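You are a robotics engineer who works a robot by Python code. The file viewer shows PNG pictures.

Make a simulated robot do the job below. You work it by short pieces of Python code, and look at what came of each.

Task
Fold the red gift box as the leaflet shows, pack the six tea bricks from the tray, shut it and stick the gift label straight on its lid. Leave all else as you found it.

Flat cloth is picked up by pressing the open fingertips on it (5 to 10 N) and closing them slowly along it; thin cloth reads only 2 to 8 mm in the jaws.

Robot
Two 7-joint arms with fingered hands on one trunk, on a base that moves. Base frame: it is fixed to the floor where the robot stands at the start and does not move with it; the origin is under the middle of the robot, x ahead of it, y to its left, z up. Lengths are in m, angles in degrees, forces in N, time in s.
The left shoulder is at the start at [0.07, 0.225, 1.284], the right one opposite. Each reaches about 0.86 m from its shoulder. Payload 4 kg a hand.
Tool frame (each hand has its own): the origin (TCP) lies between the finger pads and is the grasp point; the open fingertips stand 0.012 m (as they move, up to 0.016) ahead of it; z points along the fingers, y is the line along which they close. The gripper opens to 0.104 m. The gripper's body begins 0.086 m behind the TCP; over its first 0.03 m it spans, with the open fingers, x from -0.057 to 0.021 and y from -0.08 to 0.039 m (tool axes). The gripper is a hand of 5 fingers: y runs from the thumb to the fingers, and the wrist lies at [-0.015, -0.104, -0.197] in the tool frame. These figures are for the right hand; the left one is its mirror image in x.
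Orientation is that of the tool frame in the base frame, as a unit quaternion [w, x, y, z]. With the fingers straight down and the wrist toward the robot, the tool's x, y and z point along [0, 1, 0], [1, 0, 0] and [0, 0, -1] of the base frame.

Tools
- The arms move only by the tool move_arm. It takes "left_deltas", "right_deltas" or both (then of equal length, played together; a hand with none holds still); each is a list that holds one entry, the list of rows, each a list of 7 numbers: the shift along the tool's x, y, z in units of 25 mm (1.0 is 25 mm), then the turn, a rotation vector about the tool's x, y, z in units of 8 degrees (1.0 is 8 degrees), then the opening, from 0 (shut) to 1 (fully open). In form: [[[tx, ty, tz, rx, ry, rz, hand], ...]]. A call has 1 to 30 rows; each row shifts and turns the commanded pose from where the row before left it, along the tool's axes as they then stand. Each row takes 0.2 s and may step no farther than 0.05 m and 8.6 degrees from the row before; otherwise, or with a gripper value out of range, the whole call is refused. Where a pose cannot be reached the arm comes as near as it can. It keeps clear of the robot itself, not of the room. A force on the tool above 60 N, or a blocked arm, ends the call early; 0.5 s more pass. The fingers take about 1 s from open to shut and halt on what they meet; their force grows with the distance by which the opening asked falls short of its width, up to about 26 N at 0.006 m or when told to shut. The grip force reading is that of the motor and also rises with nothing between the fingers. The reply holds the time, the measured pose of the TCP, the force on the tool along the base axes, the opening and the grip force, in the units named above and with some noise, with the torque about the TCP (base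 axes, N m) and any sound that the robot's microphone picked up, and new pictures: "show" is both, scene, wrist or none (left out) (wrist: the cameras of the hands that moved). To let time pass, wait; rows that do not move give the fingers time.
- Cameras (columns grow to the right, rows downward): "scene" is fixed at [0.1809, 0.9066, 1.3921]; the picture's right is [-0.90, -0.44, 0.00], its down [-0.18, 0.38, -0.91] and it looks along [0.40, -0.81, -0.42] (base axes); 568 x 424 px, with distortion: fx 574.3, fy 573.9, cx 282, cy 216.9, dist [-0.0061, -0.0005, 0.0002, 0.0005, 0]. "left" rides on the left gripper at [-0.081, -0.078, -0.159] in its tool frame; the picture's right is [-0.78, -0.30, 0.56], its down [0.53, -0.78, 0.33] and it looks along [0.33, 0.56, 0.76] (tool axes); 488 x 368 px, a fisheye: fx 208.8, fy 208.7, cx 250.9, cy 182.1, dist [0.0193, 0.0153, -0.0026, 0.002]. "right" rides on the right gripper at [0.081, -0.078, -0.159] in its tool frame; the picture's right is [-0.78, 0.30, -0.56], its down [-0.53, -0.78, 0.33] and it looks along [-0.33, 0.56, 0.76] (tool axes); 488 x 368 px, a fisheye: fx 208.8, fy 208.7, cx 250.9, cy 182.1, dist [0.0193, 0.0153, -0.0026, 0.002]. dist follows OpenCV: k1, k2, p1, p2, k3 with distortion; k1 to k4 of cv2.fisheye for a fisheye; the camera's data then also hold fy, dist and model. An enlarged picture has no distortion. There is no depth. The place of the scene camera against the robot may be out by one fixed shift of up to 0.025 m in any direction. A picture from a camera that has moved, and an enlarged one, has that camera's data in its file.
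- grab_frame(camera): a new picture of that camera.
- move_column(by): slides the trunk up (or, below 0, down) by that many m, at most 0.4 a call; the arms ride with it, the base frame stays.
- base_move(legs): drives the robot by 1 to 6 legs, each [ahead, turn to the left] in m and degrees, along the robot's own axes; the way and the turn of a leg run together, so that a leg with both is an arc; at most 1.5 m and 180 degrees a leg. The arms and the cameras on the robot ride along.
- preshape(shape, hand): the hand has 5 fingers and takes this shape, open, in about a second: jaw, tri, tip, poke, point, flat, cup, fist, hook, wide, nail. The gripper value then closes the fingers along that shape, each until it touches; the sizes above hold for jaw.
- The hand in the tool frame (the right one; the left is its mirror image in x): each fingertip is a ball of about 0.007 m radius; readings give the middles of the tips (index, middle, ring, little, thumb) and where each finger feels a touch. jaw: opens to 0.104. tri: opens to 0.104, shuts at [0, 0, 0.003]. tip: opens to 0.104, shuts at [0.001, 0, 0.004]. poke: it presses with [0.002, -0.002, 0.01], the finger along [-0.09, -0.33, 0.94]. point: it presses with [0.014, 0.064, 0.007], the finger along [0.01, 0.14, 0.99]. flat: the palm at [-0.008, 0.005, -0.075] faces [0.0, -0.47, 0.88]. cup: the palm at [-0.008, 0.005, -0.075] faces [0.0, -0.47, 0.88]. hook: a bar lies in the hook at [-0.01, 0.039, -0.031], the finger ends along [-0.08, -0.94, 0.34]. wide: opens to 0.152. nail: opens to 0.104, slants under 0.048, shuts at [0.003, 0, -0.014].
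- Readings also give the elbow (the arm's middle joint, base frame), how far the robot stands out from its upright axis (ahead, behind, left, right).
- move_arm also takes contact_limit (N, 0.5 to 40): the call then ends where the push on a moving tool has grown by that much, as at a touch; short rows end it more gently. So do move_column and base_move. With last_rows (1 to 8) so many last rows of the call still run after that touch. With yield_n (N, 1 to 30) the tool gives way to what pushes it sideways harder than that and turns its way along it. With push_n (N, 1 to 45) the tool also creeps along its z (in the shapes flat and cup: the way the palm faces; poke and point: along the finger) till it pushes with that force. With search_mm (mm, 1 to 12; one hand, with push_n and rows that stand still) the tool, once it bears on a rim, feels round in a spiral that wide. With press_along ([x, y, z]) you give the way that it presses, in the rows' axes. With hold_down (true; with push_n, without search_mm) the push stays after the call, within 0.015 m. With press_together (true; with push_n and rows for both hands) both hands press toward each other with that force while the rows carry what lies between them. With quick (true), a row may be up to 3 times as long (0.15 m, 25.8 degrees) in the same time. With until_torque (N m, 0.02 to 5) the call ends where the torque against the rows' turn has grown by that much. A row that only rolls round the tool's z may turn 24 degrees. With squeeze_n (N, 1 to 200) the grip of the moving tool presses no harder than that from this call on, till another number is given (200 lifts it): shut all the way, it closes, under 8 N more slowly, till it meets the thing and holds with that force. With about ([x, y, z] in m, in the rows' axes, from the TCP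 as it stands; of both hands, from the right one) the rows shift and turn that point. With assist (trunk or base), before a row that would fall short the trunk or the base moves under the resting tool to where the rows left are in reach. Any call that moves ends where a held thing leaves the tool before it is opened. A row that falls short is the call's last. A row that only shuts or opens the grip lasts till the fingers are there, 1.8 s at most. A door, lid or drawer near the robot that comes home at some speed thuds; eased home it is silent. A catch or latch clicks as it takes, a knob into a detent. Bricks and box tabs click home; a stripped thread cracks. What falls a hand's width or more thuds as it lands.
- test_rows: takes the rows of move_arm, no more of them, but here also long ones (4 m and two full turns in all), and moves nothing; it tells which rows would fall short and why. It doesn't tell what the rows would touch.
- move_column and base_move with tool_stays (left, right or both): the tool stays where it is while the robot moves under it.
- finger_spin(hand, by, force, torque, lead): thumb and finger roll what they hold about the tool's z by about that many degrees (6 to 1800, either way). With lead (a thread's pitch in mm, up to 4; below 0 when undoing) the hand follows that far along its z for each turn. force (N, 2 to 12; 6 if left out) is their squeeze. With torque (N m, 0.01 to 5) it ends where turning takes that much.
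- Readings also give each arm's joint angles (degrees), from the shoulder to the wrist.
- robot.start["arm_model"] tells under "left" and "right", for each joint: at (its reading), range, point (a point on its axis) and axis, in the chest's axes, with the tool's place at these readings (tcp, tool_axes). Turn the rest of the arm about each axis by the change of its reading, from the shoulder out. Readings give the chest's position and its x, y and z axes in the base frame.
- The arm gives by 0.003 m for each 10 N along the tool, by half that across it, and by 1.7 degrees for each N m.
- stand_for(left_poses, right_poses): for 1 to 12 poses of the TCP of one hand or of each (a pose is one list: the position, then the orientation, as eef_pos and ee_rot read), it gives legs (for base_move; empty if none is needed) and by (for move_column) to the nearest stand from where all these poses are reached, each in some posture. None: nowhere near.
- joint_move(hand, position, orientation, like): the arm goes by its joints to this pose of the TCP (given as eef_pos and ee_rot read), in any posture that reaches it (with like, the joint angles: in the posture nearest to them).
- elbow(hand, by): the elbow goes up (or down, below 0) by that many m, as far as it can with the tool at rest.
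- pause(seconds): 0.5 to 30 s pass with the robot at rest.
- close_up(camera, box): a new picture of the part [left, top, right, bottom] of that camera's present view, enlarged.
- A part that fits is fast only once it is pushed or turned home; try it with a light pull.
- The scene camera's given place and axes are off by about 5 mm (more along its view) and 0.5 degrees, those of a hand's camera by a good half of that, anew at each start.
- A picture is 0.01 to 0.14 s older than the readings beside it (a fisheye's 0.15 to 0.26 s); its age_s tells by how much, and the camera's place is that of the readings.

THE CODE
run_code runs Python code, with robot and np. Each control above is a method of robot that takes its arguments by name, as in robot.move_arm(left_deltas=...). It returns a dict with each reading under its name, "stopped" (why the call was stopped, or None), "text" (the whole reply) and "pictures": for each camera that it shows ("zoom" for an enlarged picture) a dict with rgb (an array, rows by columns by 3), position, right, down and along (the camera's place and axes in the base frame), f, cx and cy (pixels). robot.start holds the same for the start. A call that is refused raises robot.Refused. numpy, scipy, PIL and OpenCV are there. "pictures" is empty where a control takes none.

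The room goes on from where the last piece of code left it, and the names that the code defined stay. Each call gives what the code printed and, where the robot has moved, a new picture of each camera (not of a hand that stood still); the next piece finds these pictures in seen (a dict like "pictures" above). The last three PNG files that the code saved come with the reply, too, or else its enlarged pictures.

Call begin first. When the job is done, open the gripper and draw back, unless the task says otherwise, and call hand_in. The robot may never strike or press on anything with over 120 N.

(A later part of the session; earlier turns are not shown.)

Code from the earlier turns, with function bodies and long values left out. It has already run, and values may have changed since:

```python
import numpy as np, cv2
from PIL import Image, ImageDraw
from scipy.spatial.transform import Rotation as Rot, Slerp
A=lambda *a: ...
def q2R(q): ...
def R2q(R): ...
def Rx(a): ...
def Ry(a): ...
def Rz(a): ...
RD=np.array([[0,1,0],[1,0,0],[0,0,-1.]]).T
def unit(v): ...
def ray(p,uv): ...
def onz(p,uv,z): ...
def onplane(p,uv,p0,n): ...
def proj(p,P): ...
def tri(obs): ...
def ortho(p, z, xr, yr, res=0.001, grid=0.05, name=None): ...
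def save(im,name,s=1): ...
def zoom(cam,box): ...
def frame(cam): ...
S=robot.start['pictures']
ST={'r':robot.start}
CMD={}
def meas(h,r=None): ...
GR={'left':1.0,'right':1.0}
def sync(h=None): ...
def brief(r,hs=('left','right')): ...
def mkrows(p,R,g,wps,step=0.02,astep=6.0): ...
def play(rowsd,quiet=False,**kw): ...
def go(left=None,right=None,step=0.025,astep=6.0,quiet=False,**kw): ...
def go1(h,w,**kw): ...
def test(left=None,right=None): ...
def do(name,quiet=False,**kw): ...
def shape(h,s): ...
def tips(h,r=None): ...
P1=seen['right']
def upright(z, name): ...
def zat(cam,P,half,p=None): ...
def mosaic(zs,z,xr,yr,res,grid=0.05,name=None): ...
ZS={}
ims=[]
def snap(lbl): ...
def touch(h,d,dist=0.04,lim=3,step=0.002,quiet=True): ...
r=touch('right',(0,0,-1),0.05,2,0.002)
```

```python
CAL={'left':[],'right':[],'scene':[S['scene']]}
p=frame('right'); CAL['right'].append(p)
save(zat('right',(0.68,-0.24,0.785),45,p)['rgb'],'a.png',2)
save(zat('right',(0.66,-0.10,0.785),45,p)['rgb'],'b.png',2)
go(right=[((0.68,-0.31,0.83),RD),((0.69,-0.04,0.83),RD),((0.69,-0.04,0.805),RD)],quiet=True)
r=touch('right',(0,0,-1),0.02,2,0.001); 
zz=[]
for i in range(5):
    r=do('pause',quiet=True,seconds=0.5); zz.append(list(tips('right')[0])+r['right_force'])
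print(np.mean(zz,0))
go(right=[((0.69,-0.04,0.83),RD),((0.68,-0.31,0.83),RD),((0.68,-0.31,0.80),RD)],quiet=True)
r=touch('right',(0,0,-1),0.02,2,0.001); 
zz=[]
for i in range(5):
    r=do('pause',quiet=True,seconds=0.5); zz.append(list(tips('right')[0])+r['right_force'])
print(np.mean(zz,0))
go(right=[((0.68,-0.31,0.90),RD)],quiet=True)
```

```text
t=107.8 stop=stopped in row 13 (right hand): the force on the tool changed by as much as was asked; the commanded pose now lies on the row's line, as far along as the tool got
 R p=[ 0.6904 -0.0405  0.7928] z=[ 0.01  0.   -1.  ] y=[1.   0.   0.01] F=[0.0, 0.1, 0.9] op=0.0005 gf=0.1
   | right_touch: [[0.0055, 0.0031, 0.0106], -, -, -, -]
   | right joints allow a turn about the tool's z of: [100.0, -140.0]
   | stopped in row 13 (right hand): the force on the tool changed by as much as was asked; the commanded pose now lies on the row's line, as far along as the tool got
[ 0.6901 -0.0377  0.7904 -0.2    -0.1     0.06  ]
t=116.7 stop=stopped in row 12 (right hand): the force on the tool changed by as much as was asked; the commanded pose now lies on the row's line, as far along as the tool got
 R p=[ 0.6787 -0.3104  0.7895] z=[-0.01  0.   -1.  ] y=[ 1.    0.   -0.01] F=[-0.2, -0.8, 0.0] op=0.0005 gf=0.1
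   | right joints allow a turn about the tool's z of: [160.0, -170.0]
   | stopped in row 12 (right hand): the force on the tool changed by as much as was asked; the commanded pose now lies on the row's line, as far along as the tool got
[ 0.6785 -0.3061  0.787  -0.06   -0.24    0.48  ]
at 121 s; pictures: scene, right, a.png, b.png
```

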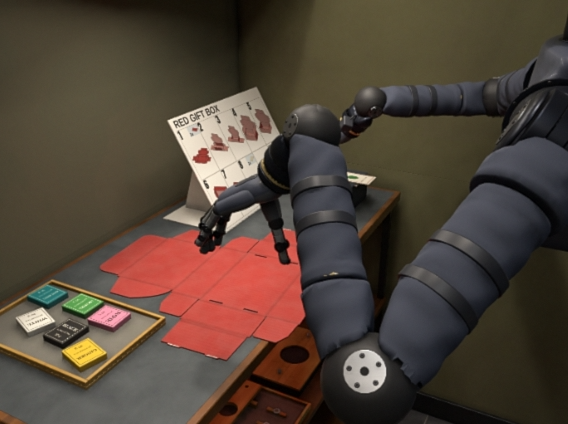

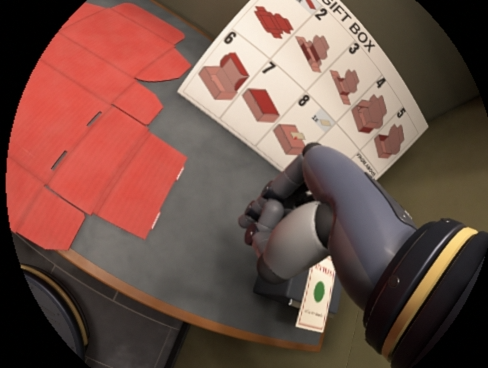

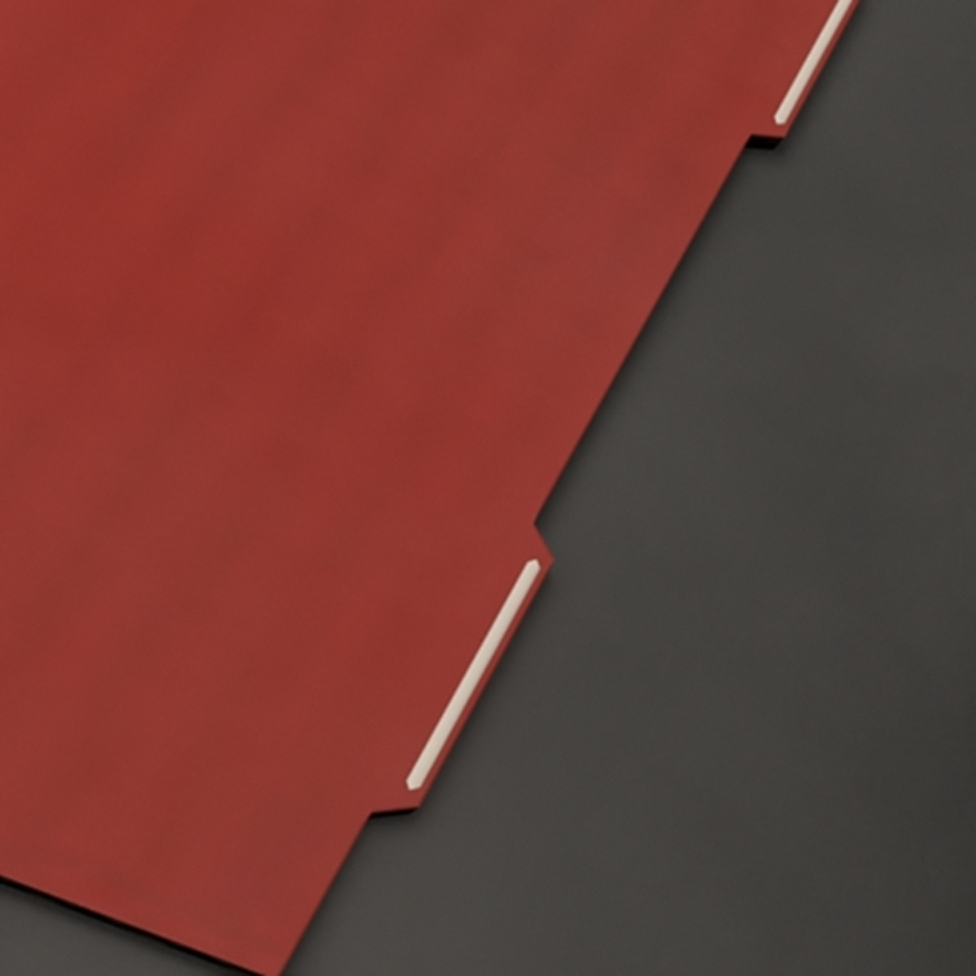

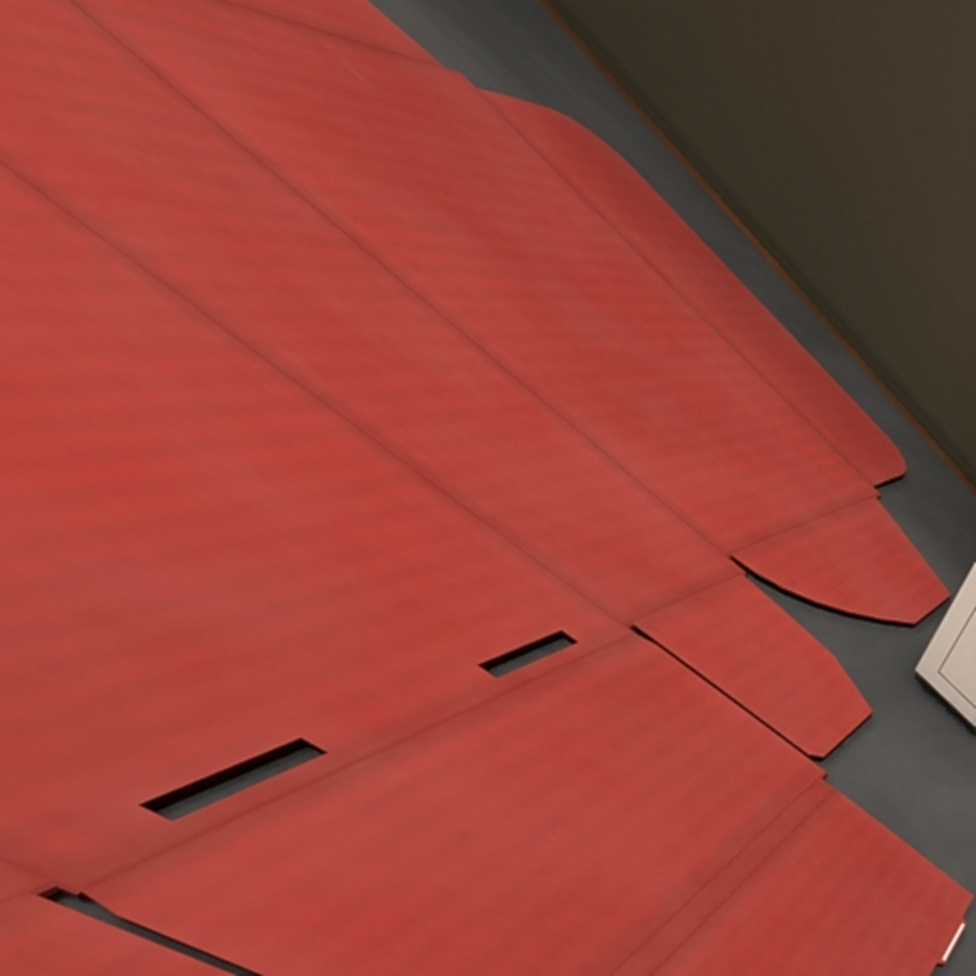

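```python
shape('right','jaw')
M=np.diag([1,-1,1.])
def mirR(R): return M@R@np.diag([-1,1,1.])
def mirp(p): return M@A(p)
def tool_cam(p,h,r=None):
    P,R=meas(h,r); return P,R
CAL={'left':[],'right':[],'scene':[S['scene']]}
poses=[((0.66,-0.22,0.93),Rz(30)@RD),((0.66,-0.16,0.93),Rz(0)@RD),((0.70,-0.17,0.95),Rz(60)@RD),((0.60,-0.17,0.93),Rz(20)@Ry(-15)@RD),((0.68,-0.25,0.98),Rz(75)@Ry(15)@RD),((0.70,-0.17,0.96),Rz(-20)@Ry(10)@RD)]
for P,R in poses:
    r=go(right=(P,R),left=(mirp(P),mirR(R)),quiet=True); r=do('pause',quiet=True,seconds=0.6)
    for h in ('left','right'):
        print(h,(meas(h)[0]-CMD[h][0]).round(4),end=' ')
        CAL[h].append(frame(h))
    print()
save(np.vstack([np.hstack([p['rgb'] for p in CAL['left'][i:i+3]]) for i in (0,3)]),'a.png')
save(np.vstack([np.hstack([p['rgb'] for p in CAL['right'][i:i+3]]) for i in (0,3)]),'b.png')
```

```text
left [ 0.0008 -0.0022  0.0004] right [0.0028 0.0006 0.0008] 
left [ 0.0007 -0.0012  0.    ] right [0.0005 0.0008 0.001 ] 
left [ 0.0011 -0.0015 -0.0003] right [0.0006 0.0011 0.0024] 
left [ 0.0019 -0.0014  0.0006] right [-0.0002  0.0001  0.0007] 
left [ 0.0011 -0.0021  0.    ] right [-0.0008 -0.0005  0.0016] 
left [ 0.0018 -0.0007  0.    ] right [ 0.0003 -0.0002  0.0012]
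at 142 s; pictures: scene, right, left, a.png, b.png
```

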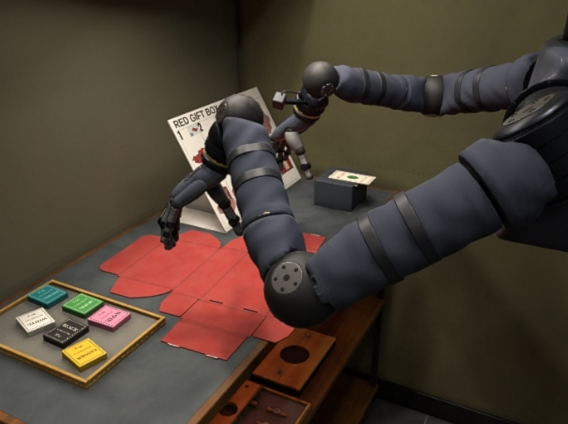

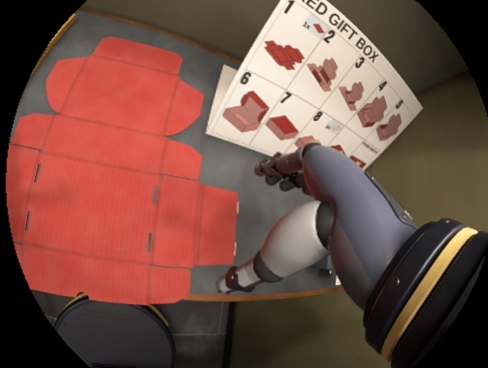

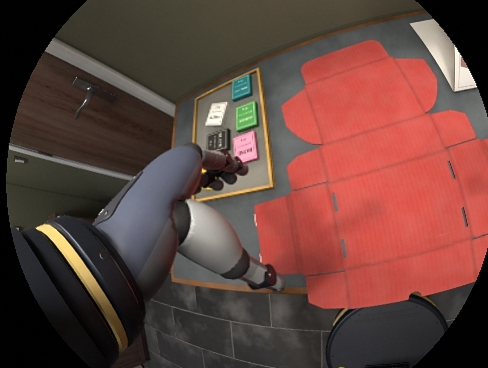

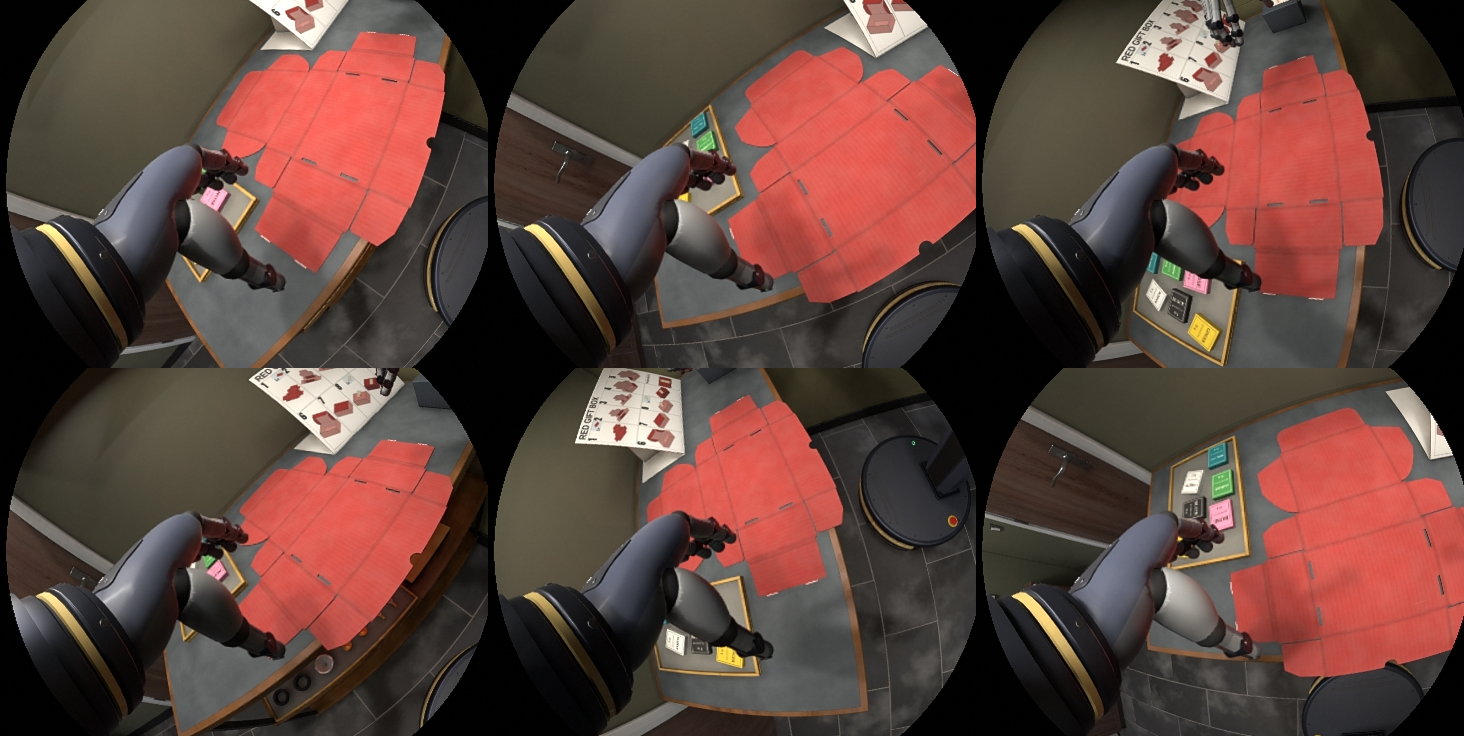

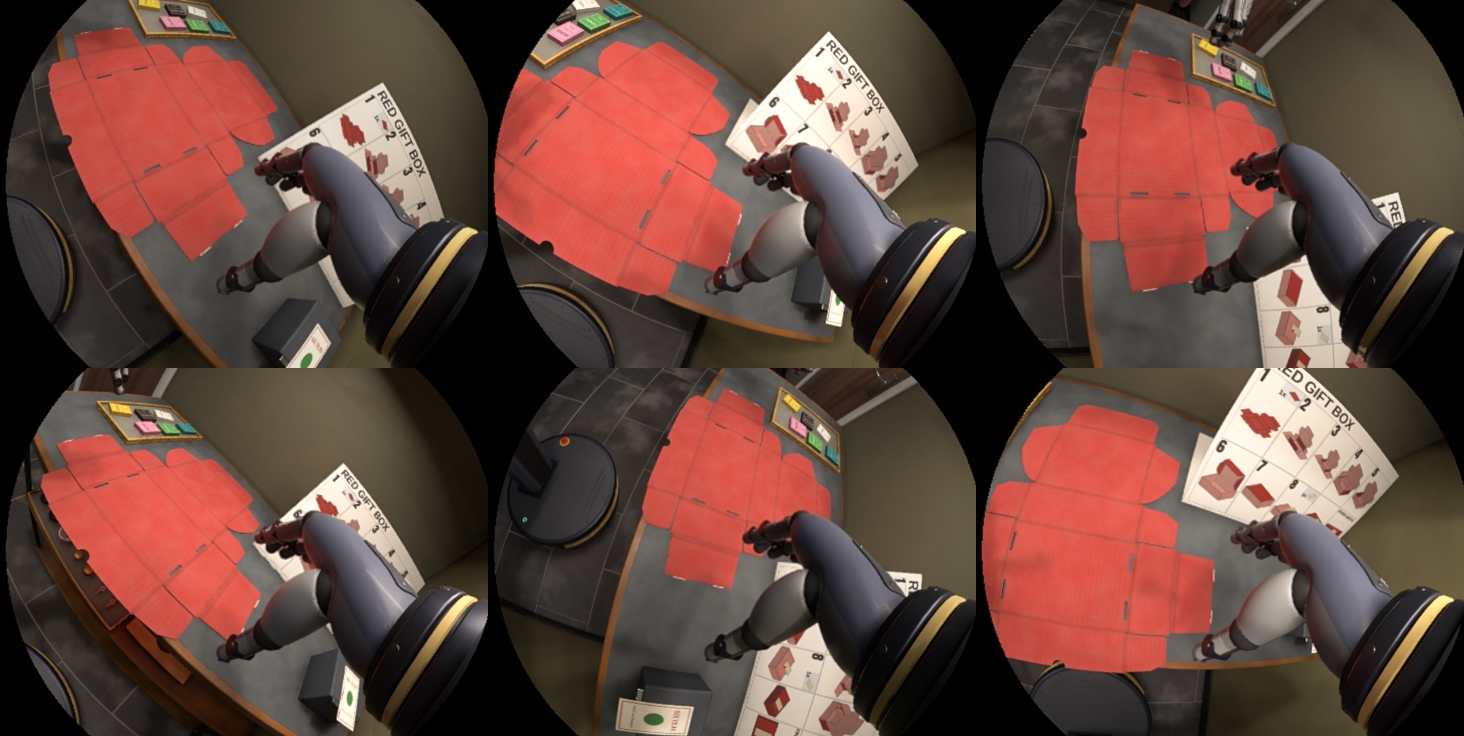

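```python
from scipy.optimize import least_squares
Z0=0.783; XR=(0.50,1.10); YR=(-0.32,0.32); RES=0.0005
def redness(im):
    im=im.astype(np.float32); return np.clip((im[...,0]-im[...,1])-25,0,70)/70
refm=redness(mosaic(ZS['left'],Z0,XR,YR,RES,grid=0))
# feature points from left mosaic (pixel in 1.08/0.30 frame)
fp=[(275,1050),(250,945),(93,928),(84,663),(235,644),(245,540),(383,498),(378,225),(395,103),(745,100),(765,212),(888,258),(888,360),(780,486),(925,515),(940,620),(1090,628),(1100,890),(948,915),(940,1015),(601,1048),(383,710),(388,861),(795,693),(800,847)]
FP=np.array([(1.08-r*RES,0.30-c*RES,Z0) for c,r in fp])
views=[('left',p) for p in CAL['left']+[S['left']]]+[('right',p) for p in CAL['right']+[S['right'],P1]]+[('scene',S['scene'])]
obs=[]
for vi,(h,p) in enumerate(views):
    m=redness(ortho(p,Z0,XR,YR,RES,grid=0))
    for k,X in enumerate(FP):
        r=int(round((XR[1]-X[0])/RES)); c=int(round((YR[1]-X[1])/RES)); w=40; s=50 if h=='scene' else 26
        T=refm[r-w:r+w+1,c-w:c+w+1]; I=m[max(0,r-w-s):r+w+s+1,max(0,c-w-s):c+w+s+1]
        if I.shape!=(2*(w+s)+1,)*2: continue
        T=cv2.GaussianBlur(T,(0,0),2); I=cv2.GaussianBlur(I,(0,0),1)
        C=cv2.matchTemplate(I,T,cv2.TM_CCOEFF_NORMED); _,mx,_,loc=cv2.minMaxLoc(C)
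        if mx<0.90 or min(loc)==0 or max(loc)==2*s: continue
        Xo=X+A(-(loc[1]-s)*RES,-(loc[0]-s)*RES,0)
        obs.append((vi,k,proj(p,[Xo])[0]))
print(len(obs),[sum(1 for o in obs if o[0]==i) for i in range(len(views))])
def corr(p,x,base=None):
    # x: rotvec(3, rad) and shift(3) in camera axes of the full view
    q=dict(p); B=np.stack([A(p['right']),A(p['down']),A(p['along'])],1) if base is None else base
    Rw=B@Rot.from_rotvec(x[:3]).as_matrix()@np.linalg.inv(B)
    for k in ('right','down','along'): q[k]=Rw@A(p[k])
    q['position']=A(p['position'])+B@x[3:6]; return q
ci={'left':0,'right':1,'scene':2}; nv=len(views)
def resid(x):
    cx=x[:18].reshape(3,6); pts=FP.copy(); pts[:,:2]+=x[18:18+2*len(FP)].reshape(-1,2); pv=x[18+2*len(FP):].reshape(nv,6)
    out=[]
    for vi,(h,p) in enumerate(views):
        o=[a for a in obs if a[0]==vi]
        if not o: continue
        q=corr(p,cx[ci[h]]+pv[vi]); out.append(((proj(q,pts[[a[1] for a in o]])-A([a[2] for a in o]))/0.5).ravel())
    out.append((cx[:2]/A(.006,.006,.006,.003,.003,.003)).ravel()); out.append(cx[2]/A(.009,.009,.009,.015,.015,.015))
    out.append((pv/A(.002,.002,.002,.0007,.0007,.0007)).ravel()); out.append(x[18:18+2*len(FP)]/0.02)
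    return np.concatenate(out)
sol=least_squares(resid,np.zeros(18+2*len(FP)+6*nv),loss='soft_l1',x_scale=0.002)
CX=sol.x[:18].reshape(3,6); print(np.degrees(CX[:,:3]),CX[:,3:]); print(np.sqrt(np.mean(sol.fun[:2*len(obs)]**2))*0.5)
print(sol.x[18:18+2*len(FP)].reshape(-1,2).T)
print(sol.x[18+2*len(FP):].reshape(nv,6))
```

```text
332 [25, 21, 22, 24, 22, 19, 21, 25, 21, 22, 22, 17, 20, 20, 14, 17]
[[-0.1414  0.1384 -0.1235]
 [-0.1255 -0.0228 -0.2298]
 [-1.8337  1.0085  0.1651]] [[ 0.0009  0.0012  0.0024]
 [-0.0003 -0.0004  0.0047]
 [-0.0259 -0.0465 -0.0008]]
0.8251911700072808
[[-0.     -0.0003 -0.0003 -0.0021 -0.0018 -0.002  -0.0023 -0.0038 -0.0043 -0.0025 -0.0012 -0.0008 -0.0013  0.0003  0.0005  0.0013  0.0016  0.0018  0.0012
   0.0016  0.0006 -0.0012 -0.0004  0.0002  0.0009]
 [ 0.0012  0.0011  0.0005  0.001   0.0027  0.0031  0.0064  0.0055  0.0056  0.007   0.0062  0.0071  0.0068  0.0025  0.006   0.0055  0.0067  0.0056  0.0044
   0.0041  0.0028  0.0031  0.0024  0.005   0.0043]]
[[ 0.0003  0.0002  0.0016  0.0003 -0.0001  0.001 ]
 [-0.0005 -0.0009 -0.0008 -0.0006  0.0002 -0.0001]
 [-0.0001  0.001   0.0011  0.0002  0.0003 -0.0006]
 [ 0.0004  0.0004 -0.0009 -0.0001 -0.0004  0.    ]
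 [ 0.0011 -0.0003  0.0004  0.     -0.0001 -0.0004]
 [-0.0011 -0.0002 -0.0005 -0.      0.0002  0.0001]
 [-0.0004  0.0001 -0.0009  0.0002 -0.0001  0.0003]
 [ 0.0003 -0.0005 -0.0006  0.      0.0007 -0.0006]
 [ 0.      0.0002  0.0001  0.0003 -0.0002  0.0003]
 [ 0.0003  0.0005 -0.0006  0.0001 -0.0004  0.0002]
 [-0.0009  0.0003  0.0019  0.0001 -0.0001 -0.0001]
 [ 0.0003  0.0002 -0.     -0.0001  0.0002 -0.0007]
 [ 0.0003  0.0004  0.0005 -0.0002 -0.0003  0.0007]
 [ 0.0008  0.0007  0.0001  0.0001 -0.0004  0.0002]
 [-0.0019 -0.0039 -0.0015 -0.0003  0.0007  0.    ]
 [-0.0004  0.0004  0.0001 -0.     -0.     -0.    ]]
at 142 s; pictures: none, as the robot has not moved
```

```python
shape('left','poke')
go(right=((0.60,-0.33,0.98),RD),quiet=True)
FT=[]; ims=[]
for P in [(0.62,0.38,0.86),(0.60,0.36,1.08),(0.72,0.05,1.05),(0.80,0.1,0.86),(0.52,0.40,0.95),(0.70,-0.02,0.82)]:
    go(left=[((P[0],P[1],max(P[2],CMD['left'][0][2])),Rz(-15)@RD),(P,Rz(-15)@RD)],quiet=True); t=[]
    for i in range(3): do('pause',quiet=True,seconds=0.5); t.append(tips('left')[0])
    t=np.mean(t,0); z=zat('scene',t-A(0,0,0.01),40); FT.append((t,z)); im=z['rgb'].copy()
    im=np.clip(255*(im/255.)**0.6,0,255).astype(np.uint8)
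    q=corr(z,CX[2],np.stack([S['scene'][k] for k in ('right','down','along')],1))
    u=proj(q,[t])[0]; rad=0.007*z['f']/np.linalg.norm(t-z['position']); cv2.circle(im,(int(u[0]),int(u[1])),int(rad),(0,255,0),1); print(u,rad,im.shape)
    ims.append(im)
go(left=((0.70,0.0,0.95),RD),quiet=True)
save(np.vstack([np.hstack(ims[:3]),np.hstack(ims[3:])]),'a.png')
```

```text
[328.9801 251.5434] 24.199864937376372 (421, 568, 3)
[337.6795 270.8984] 27.811501251345184 (421, 568, 3)
[304.6105 220.0498] 19.70192349503225 (421, 568, 3)
[299.7339 220.6296] 18.355257735649904 (421, 568, 3)
[339.0235 268.2129] 27.86006477792643 (421, 568, 3)
[299.604  208.6636] 17.464833941928546 (421, 568, 3)
at 181 s; pictures: scene, right, left, a.png
```

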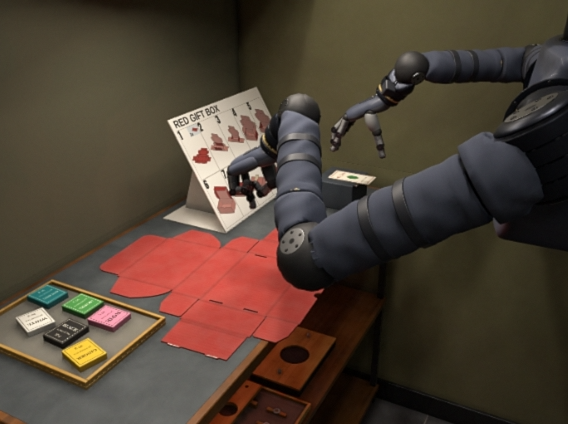

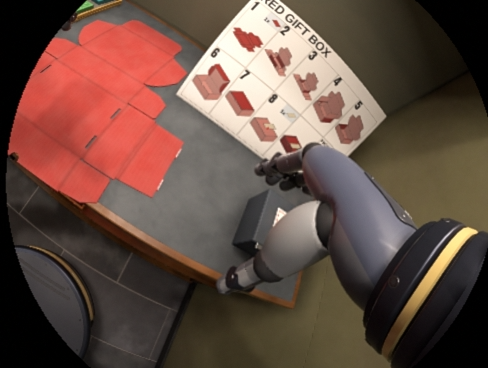

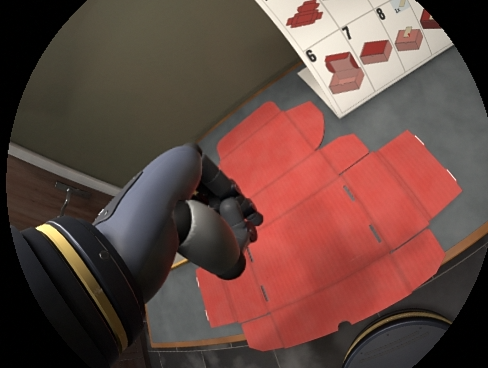

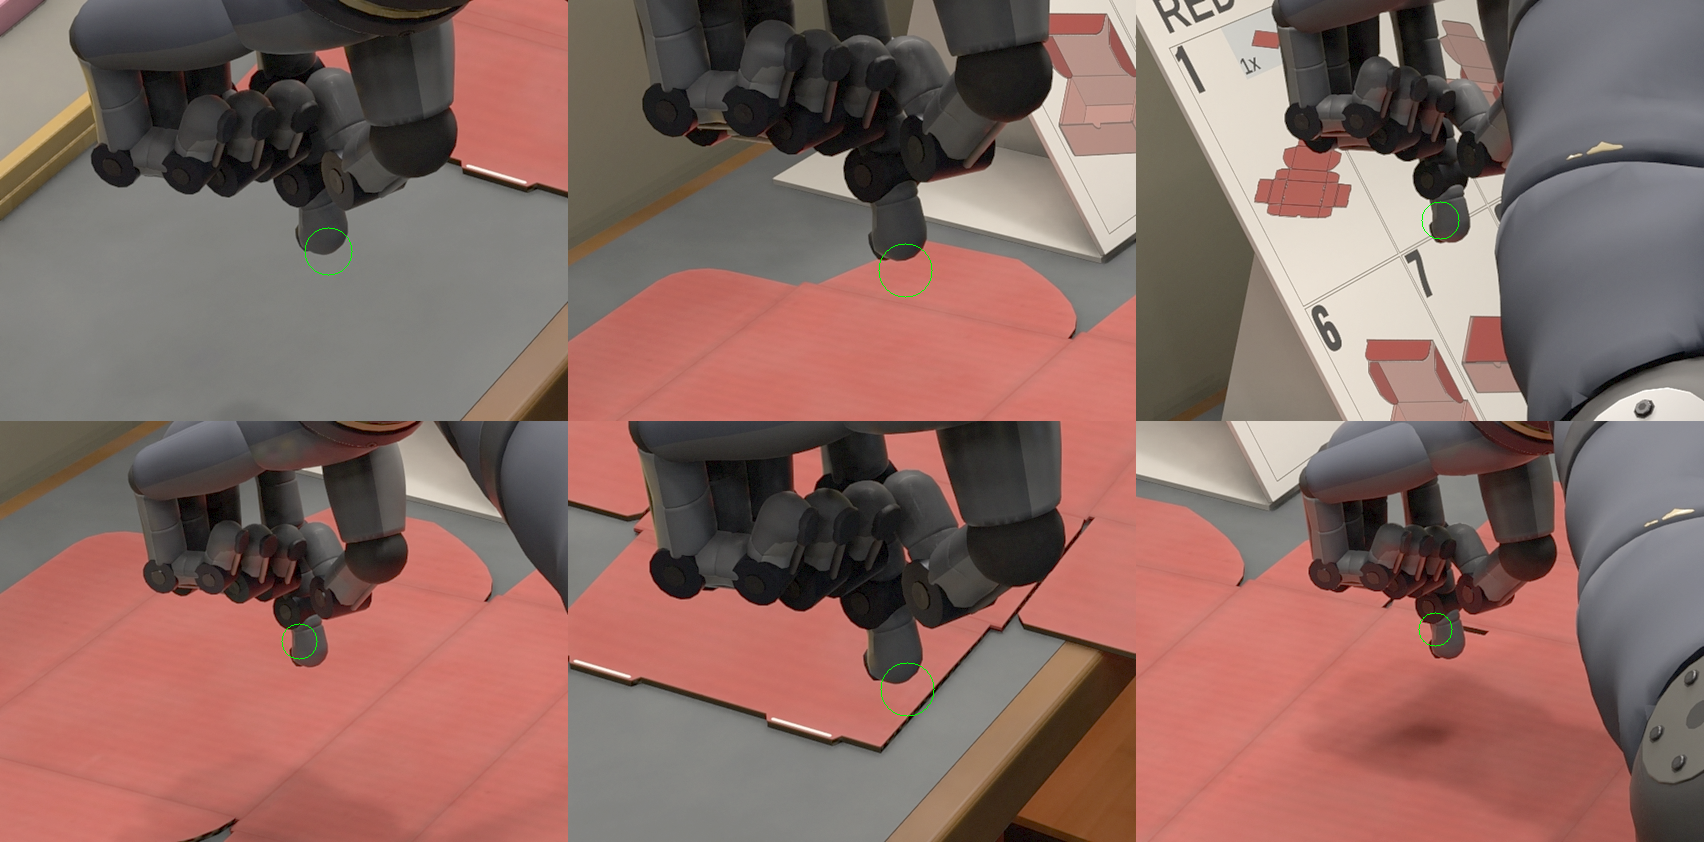

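```python
FTuv=[(324,231),(331,234),(313,223),(310,227),(327,236),(312,219)]
SB=np.stack([S['scene'][k] for k in ('right','down','along')],1)
FPc=FP.copy(); FPc[:,:2]+=sol.x[18:18+2*len(FP)].reshape(-1,2)
o=[a for a in obs if a[0]==nv-1]
def rs(x):
    out=[((proj(corr(z,x,SB),[t])[0]-uv)/3) for (t,z),uv in zip(FT,FTuv)]
    out.append(((proj(corr(S['scene'],x),FPc[[a[1] for a in o]])-A([a[2] for a in o]))/1.0).ravel())
    return np.concatenate(out)
s2=least_squares(rs,np.zeros(6),loss='soft_l1',x_scale=0.002); print(np.degrees(s2.x[:3]),s2.x[3:],s2.fun.round(1))
CX[2]=s2.x
lib4=r'''
def fixpic(p,cam,base=None): return corr(p,CX[ci[cam]],base)
def frame(cam):
    p=robot.grab_frame(camera=cam)['pictures'][cam]; LASTB[cam]=np.stack([A(p[k]) for k in ('right','down','along')],1); return fixpic(p,cam)
def zoom(cam,box):
    z=robot.close_up(camera=cam,box=[int(b) for b in box])['pictures']['zoom']
    return fixpic(z,cam,LASTB[cam])
def bright(im,g=0.7): return np.clip(255*(np.asarray(im)/255.)**g,0,255).astype(np.uint8)
'''
LASTB={'scene':SB}; exec(lib4)
go(left=((0.62,0.20,0.95),Rz(-25)@RD),right=((0.62,-0.20,0.95),Rz(25)@RD),quiet=True); do('pause',quiet=True,seconds=0.5)
ZS2={}
for cam in ('left','right'):
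    p=frame(cam); ZS2[cam]=[zat(cam,(x,y,0.783),60,p) for x,y in [(0.60,0.2),(0.60,0.03),(0.60,-0.16),(0.75,0.2),(0.75,0.03),(0.75,-0.16),(0.95,0.1),(0.95,-0.07)]]
    mosaic(ZS2[cam],0.783,(0.52,1.08),(-0.28,0.30),0.0005,name=cam+'.png')
```

```text
[-0.452   0.6158 -0.0218] [-0.0194 -0.0205 -0.003 ] [-0.8  0.1  0.6  1.  -1.5 -1.3 -2.5 -1.6  1.   0.1 -3.  -0.9 -0.7  0.3  0.1 -0.4  0.4 -0.2  0.3  0.1  0.4 -0.4 -0.4 -0.1 -0.2 -0.7  0.7  4.9  3.6  4.  -0.7
 -1.2 13.6  2.6  1.8  5.7  2.9  4.3 -1.2 -0.9  5.7  9.4 -0.2 -0.6  0.  -0.4]
at 184 s; pictures: scene, right, left, left.png, right.png
```

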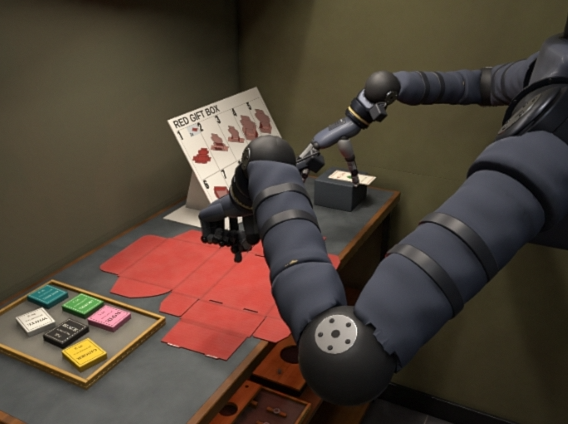

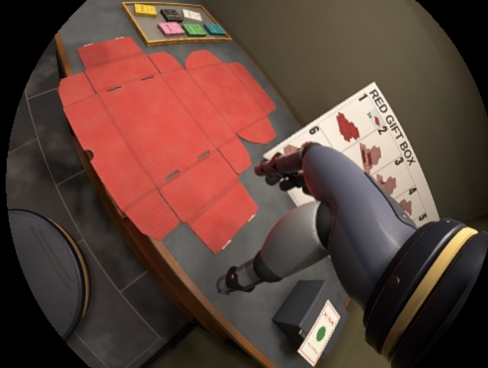

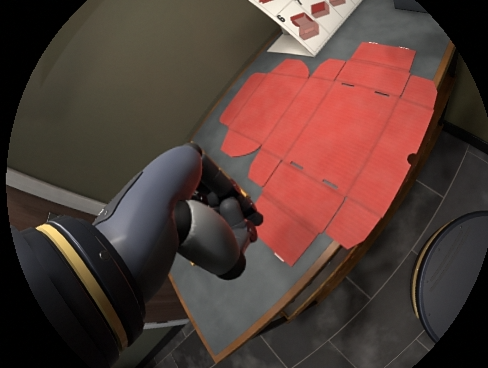

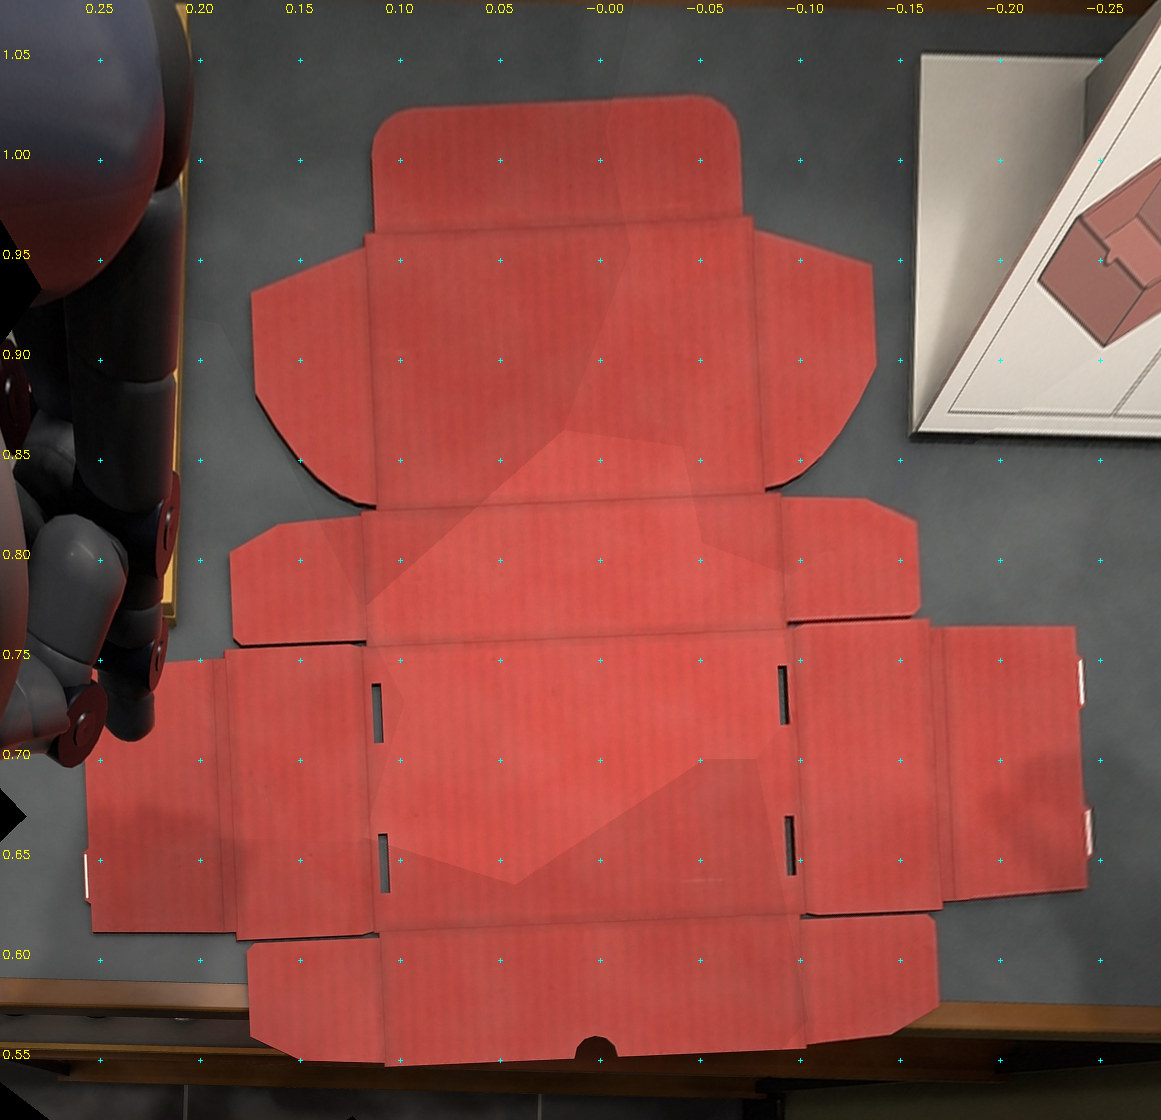

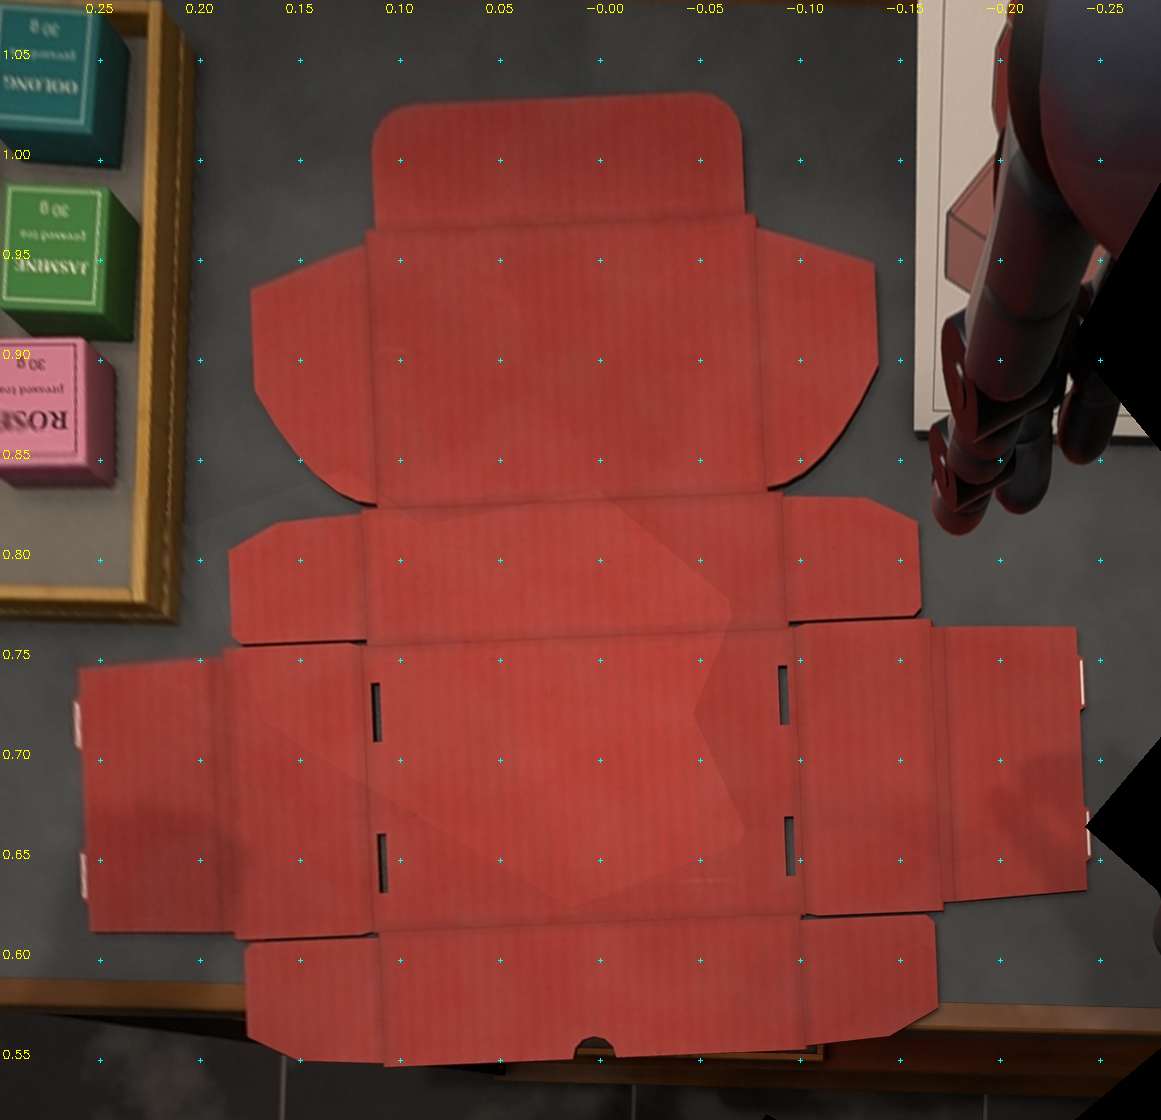

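```python
px=lambda c,r: A(1.08-r*0.0005,0.30-c*0.0005)
C0=px(583.4,779.2); YAW=2.46
def loc(c,r): return (Rz(-YAW)[:2,:2]@(px(c,r)-C0)*1000).round(1)
for n,a,b in [('fw corner',(385,1066),(807,1048)),('fear1',(299,1060),(890,1035)),('fear2',(249,1036),(938,1008)),('fear3',(246,951),(935,921)),('fear4',(253,942),(927,914)),('fcrease',(379,933),(801,915)),('screase',(373,933),(807,914)),('side top',(236,940),(943,909)),('strip',(224,932),(955,901)),('inner f',(91,932),(1087,889)),('inner b',(79,667),(1076,627)),('strip b',(212,659),(944,627)),('side top b',(225,650),(930,619)),('bcrease',(367,646),(789,628)),('bear',(240,644),(913,616)),('bear2',(229,551),(918,521)),('bear3',(277,524),(868,498)),('bw top',(362,512),(782,493)),('lid0',(377,509),(767,492)),('lid1',(366,232),(753,215)),('lf0',(367,246),(754,229)),('lf1',(251,291),(873,263)),('lf2',(255,391),(877,365)),('lf3',(316,478),(822,458)),('tuck0',(375,231),(743,216)),('tuck1',(372,145),(740,130)),('tuck2',(412,106),(700,94)),('tab',(76,702),(1083,658))]:
    print(n,loc(*a),loc(*b))
print(C0)
```

```text
fw corner [-139.   105.3] [-139.1 -105.9]
fear1 [-134.2  148.1] [-134.4 -147.7]
fear2 [-121.1  172.6] [-121.9 -172.2]
fear3 [-78.6 172.2] [ -78.4 -172.6]
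fear4 [-74.2 168.5] [ -74.7 -168.7]
fcrease [-72.4 105.4] [ -72.5 -105.8]
screase [-72.3 108.4] [ -72.1 -108.8]
side top [-72.9 177. ] [ -72.6 -176.8]
strip [-68.6 182.8] [ -68.8 -183. ]
inner f [-65.8 249.3] [ -65.7 -249.2]
inner b [ 66.9 249.6] [  65.5 -249.3]
strip b [ 68.  182.9] [  68.3 -183.4]
side top b [ 72.2 176.3] [  72.6 -176.6]
bcrease [ 71.2 105.2] [  71.1 -106. ]
bear [ 74.9 168.6] [  74.5 -168.2]
bear2 [121.6 172.1] [ 121.8 -172.7]
bear3 [134.1 147.6] [ 134.4 -148.2]
bw top [138.2 104.9] [ 138.7 -105.4]
lid0 [139.4  97.3] [139.5 -97.9]
lid1 [278.   96.9] [278.2 -96.8]
lf0 [271.   96.7] [271.2 -97. ]
lf1 [251.  155.6] [ 251.6 -155.7]
lf2 [201.  155.7] [ 200.6 -155.6]
lf3 [156.2 127.1] [ 155.3 -126.1]
tuck0 [278.3  92.3] [277.9 -91.8]
tuck1 [321.3  92. ] [320.9 -92.2]
tuck2 [340.   71.2] [339.8 -73. ]
tab [ 49.5 251.8] [  49.8 -252.2]
[0.6904 0.0083]
at 184 s; pictures: none, as the robot has not moved
```

```python
lib5=r'''
ZT=0.781; TH=0.002
def T(R=None,p=(0,0,0)):
    M=np.eye(4); M[:3,3]=p
    if R is not None: M[:3,:3]=R
    return M
def ap(M,P): return np.asarray(P,float)@M[:3,:3].T+M[:3,3]
# every panel: local x outward from hinge, y along hinge, z = inner face normal
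def sym(pts): return pts+[(x,-y) for x,y in pts[::-1]]
PAN={ # name: parent, hinge pos (in parent), outward direction angle, outline
 'base':(None,(0,0),0,sym([(-71.5,108.5),(71.5,108.5)])),
 'F':('base',(-71.5,0),180,sym([(0,105.5),(67.5,105.5)])),
 'B':('base',(71.5,0),0,sym([(0,105.5),(67.5,105.5)])),
 'eFL':('F',(0,-105.5),-90,[(0,3),(63,3),(67,7),(67,50),(42.5,63),(0,65)]),
 'eFR':('F',(0,105.5),90,[(0,-3),(63,-3),(67,-7),(67,-50),(42.5,-63),(0,-65)]),
 'eBL':('B',(0,105.5),90,[(0,-3),(63,-3),(67,-7),(67,-50),(42.5,-63),(0,-65)]),
 'eBR':('B',(0,-105.5),-90,[(0,3),(63,3),(67,7),(67,50),(42.5,63),(0,65)]),
 'SL':('base',(0,108.5),90,sym([(0,72),(68,72.5)])),
 'SR':('base',(0,-108.5),-90,sym([(0,72),(68,72.5)])),
 'sL':('SL',(68,0),0,sym([(0,68.5),(6.4,68.5)])),
 'sR':('SR',(68,0),0,sym([(0,68.5),(6.4,68.5)])),
 'IL':('sL',(6.4,0),0,sym([(0,68.5),(66.4,65.8),(66.4,52),(69.5,50),(69.5,26),(66.4,24)])),
 'IR':('sR',(6.4,0),0,sym([(0,68.5),(66.4,65.8),(66.4,52),(69.5,50),(69.5,26),(66.4,24)])),
 'lid':('B',(67.5,0),0,sym([(0,97.3),(139,97)])),
 'fL':('lid',(0,97),90,[(0,-2),(14,-6),(30,-17),(45,-37),(59,-62),(59,-112),(0,-132)]),
 'fR':('lid',(0,-97),-90,[(0,2),(14,6),(30,17),(45,37),(59,62),(59,112),(0,132)]),
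 'tuck':('lid',(139,0),0,sym([(0,92),(43,92),(56,86),(62,72)])),
}
BOX={'c':A(0.6904,0.0083),'yaw':2.46}
ANG={k:0. for k in PAN}
def boxT(B=None):
    B=B or BOX; return T(Rz(B['yaw'])@Ry(B.get('pitch',0))@Rx(B.get('roll',0)),(B['c'][0],B['c'][1],B.get('z',ZT+TH/2)))
def fk(ang=None,B=None):
    a=dict(ANG); a.update(ang or {}); F={}
    for k,(par,h,d,o) in PAN.items():
        F[k]=boxT(B) if par is None else F[par]@T(Rz(d)@Ry(-a[k]),(h[0]/1000,h[1]/1000,0))
    return F
def outl(k,F): return ap(F[k],[(x/1000,y/1000,0) for x,y in PAN[k][3]])
def W(u,v,w=0): return ap(boxT(),A(u,v,w)/1000)
def RB(R): return Rz(BOX['yaw'])@R
def line(im,p,a,b,col,th=1):
    P=np.linspace(a,b,8)
    if ((P-p['position'])@p['along']).min()<0.01: return
    uv=proj(p,P)*(im.shape[1]/p['rgb'].shape[1])+0.5*(im.shape[1]/p['rgb'].shape[1]-1)
    if np.abs(uv).max()<1e4: cv2.polylines(im,[(uv*16).astype(np.int32)],False,col,th,cv2.LINE_AA,4)
def overlay(p,name=None,ang=None,B=None,s=2,hands=(),keys=None,g=0.8):
    im=cv2.resize(bright(p['rgb'],g),None,fx=s,fy=s,interpolation=cv2.INTER_CUBIC); F=fk(ang,B)
    for k in (PAN if keys is None else keys):
        o=outl(k,F)
        for i in range(len(o)): line(im,p,o[i-1],o[i],(0,255,255))
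    for h in hands:
        P,R=meas(h)
        for a,b,r,n in caps(h,ST['r'][h+'_shape'],GR[h]): line(im,p,P+R@a,P+R@b,(0,255,0))
    if name: Image.fromarray(im).save(name)
    return im
# capsule model (right hand, mm, tool frame)
MCP=A([[9,26,-80],[-10,28,-77],[-28,25,-80],[-43,18,-83]])
def finger(m,t,L=(48,28,17),k=0.7):
    # planar 3-link with dip=k*pip, flexing toward -y
    d=A(t)-m; D=np.linalg.norm(d); best=None
    for q in np.radians(np.arange(0,125,1.)):
        an=np.cumsum([0,q,k*q]); e=(A(L)[:,None]*np.stack([np.cos(an),np.sin(an)],1)).cumsum(0)
        er=abs(np.linalg.norm(e[-1])-D)
        if best is None or er<best[0]: best=(er,e)
    e=best[1]*D/np.linalg.norm(best[1][-1]); a=np.arctan2(e[-1,1],e[-1,0]); e1=d/D; e2=unit(np.cross(A(1,0,0),e1))
    return [m]+[m+e1*(x*np.cos(a)+y*np.sin(a))+e2*(-x*np.sin(a)+y*np.cos(a)) for x,y in e]
CURL=[[-9,-4,-47],[-25,-7,-55],[-37,-9,-62]]
def tipsof(s,g):
    l=lambda a,b: A(a)*(1-g)+A(b)*g
    if s=='jaw': return l([[6,5,4],[-11,5,4],[-27,6,0],[-42,8,-12],[0,-7,3]],[[6,59,3],[-11,59,4],[-28,60,0],[-43,57,-19],[0,-60,2]])
    if s=='wide': return A([[6,83,-14],[-11,83,-13],[-28,83,-17],[-46,78,-38],[0,-83,-15]])
    if s=='tip': return l([[0,6,4]]+CURL+[[0,-7,3]],[[0,59,3]]+CURL+[[0,-60,2]])
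    if s=='tri': return l([[8,5,4],[-9,5,3]]+CURL[1:]+[[0,-7,3]],[[8,59,3],[-9,59,3]]+CURL[1:]+[[0,-60,2]])
    if s=='nail': return l([[2,7,-14]]+CURL+[[2,-7,-14]],[[1,60,-14]]+CURL+[[1,-60,-14]])
    if s=='poke': return A([[1.5,0,3]]+CURL+[[6,-4,-41]])
    if s=='point': return A([[13,61,1.5],[-9,-7,-55],[-25,-10,-61],[-37,-11,-65],[18,31,-27]])
    if s=='flat': return A([[11,93,-21],[-11,105,-18],[-33,98,-24],[-55,75,-35],[41,56,-46]])
    if s=='hook': return A([[8,34,-16],[-10,37,-9],[-29,31,-15],[-47,22,-30],[49,48,-43]])
    if s=='fist': return A([[5,-6,-56],[-9,-8,-55],[-25,-9,-58],[-36,-11,-60],[21,21,-21]])
_CC={}
def caps(h,s,g=1.0):
    key=(h,s,round(g,2))
    if key in _CC: return _CC[key]
    t=tipsof(s,g); C=[]
    for i,n in enumerate('imrl'):
        J=finger(MCP[i],t[i],(46,27,17) if i<3 else (41,23,16))
        for j,r in enumerate((8.5,7.5,7)): C.append((J[j],J[j+1],r,n+str(j)))
        C.append((MCP[i],A(MCP[i][0]*0.6-5,-40,-120),12,'palm'))
    cmc=A(8,-40,-100)
    if s in ('flat','hook'): J=[A(15,-35,-105),A(30,0,-82),A(37,32,-62),t[4]]
    elif s in ('point','fist'): J=[cmc,A(18,-22,-55),A(22,8,-35),t[4]]
    elif s=='poke': J=[cmc,A(8,-42,-54),A(8,-18,-28),t[4]]
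    elif s=='nail': J=[cmc,A(4,-44,-53),A(2,t[4][1]-22,-17),t[4]]
    elif s=='wide': J=[cmc,A(4,-44,-53),A(2,-64,-24),t[4]]
    else: J=[cmc,A(4,-28+t[4][1]*0.3,-52),A(2,-8+t[4][1]*0.8,-17),t[4]]
    for j,r in enumerate((13,9,7.5)): C.append((J[j],J[j+1],r,'t%d'%j))
    w=A(-15,-104,-197); ax=A(0,0.6,0.8)
    C.append((w+ax*52,w+ax*45,42,'flange')); C.append((w,w,48,'wrist')); C.append((A(81,-78,-159),A(75,-88,-172),22,'cam'))
    m=A(-1 if h=='left' else 1,1,1)/1000
    _CC[key]=[(A(a)*m,A(b)*m,r/1000,n) for a,b,r,n in C]; return _CC[key]
def spheres(h,s,g,P,R):
    key=('s',h,s,round(g,2))
    if key not in _CC:
        X=[];Rr=[];N=[]
        for a,b,r,n in caps(h,s,g):
            k=max(1,int(np.linalg.norm(b-a)/0.005)+1)
            for t in np.linspace(0,1,k+1): X.append(a+(b-a)*t); Rr.append(r); N.append(n)
        _CC[key]=(A(X),A(Rr),np.array(N))
    X,Rr,N=_CC[key]; return A(P)+X@R.T,Rr,N
def pdist(k,F,X):
    L=(X-F[k][:3,3])@F[k][:3,:3]; o=A(PAN[k][3])/1000; a=o; b=np.roll(o,-1,0); e=b-a
    d=L[:,None,:2]-a[None]; t=np.clip((d*e).sum(-1)/(e*e).sum(-1),0,1); dd=np.linalg.norm(d-t[...,None]*e,axis=-1).min(1)
    y=L[:,1:2]; cr=((a[:,1]>y)!=(b[:,1]>y))&(L[:,:1]<a[:,0]+(y-a[:,1])*e[:,0]/np.where(e[:,1]==0,1e-9,e[:,1])); ins=cr.sum(1)%2==1
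    return np.hypot(np.where(ins,0,dd),L[:,2])-TH/2
def clear(h,s,g,P,R,ang=None,B=None,lim=0.008,other=None):
    X,r,N=spheres(h,s,g,P,R); F=fk(ang,B); out={}
    for k in PAN:
        d=pdist(k,F,X)-r; i=d.argmin()
        if d[i]<lim: out[k]=(str(N[i]),round(d[i]*1000))
    d=np.hypot(np.maximum(0,0.570+0.0236*X[:,1]-X[:,0]),np.maximum(0,X[:,2]-ZT))-r; i=d.argmin()
    if d[i]<lim: out['table']=(str(N[i]),round(d[i]*1000))
    if other is not None:
        Y,r2,N2=spheres(*other); d=np.linalg.norm(X[:,None]-Y[None],axis=-1)-r[:,None]-r2[None]; i,j=np.unravel_index(d.argmin(),d.shape)
        if d[i,j]<0.03: out['other']=(str(N[i]),str(N2[j]),round(d[i,j]*1000))
    return out
def tipT(h,s,g=1.0,i=0): return tipsof(s,g)[i]*A(-1 if h=='left' else 1,1,1)/1000
def at(h,s,X,R,g=1.0,i=0): return A(X)-R@tipT(h,s,g,i)
'''
open('lib5.py','w').write(lib5); exec(lib5)
overlay(frame('scene'),'a.png',hands=('left','right'))
go(left=((0.55,0.35,1.02),Rz(26)@RD),quiet=True)
ims=[]
for s,g in [('jaw',1),('poke',1),('point',1),('flat',1),('nail',0.4),('tip',0.3)]:
    shape('left',s); go(left=(None,None,g),quiet=True); do('pause',quiet=True,seconds=0.8)
    p,R=meas('left'); z=zat('scene',p+R@A(0,0,-0.06),75); ims.append(overlay(z,s=1,hands=('left',),keys=[],g=0.6))
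save(np.vstack([np.hstack(ims[:3]),np.hstack(ims[3:])]),'b.png')
```

```text
at 203 s; pictures: scene, left, a.png, b.png
```

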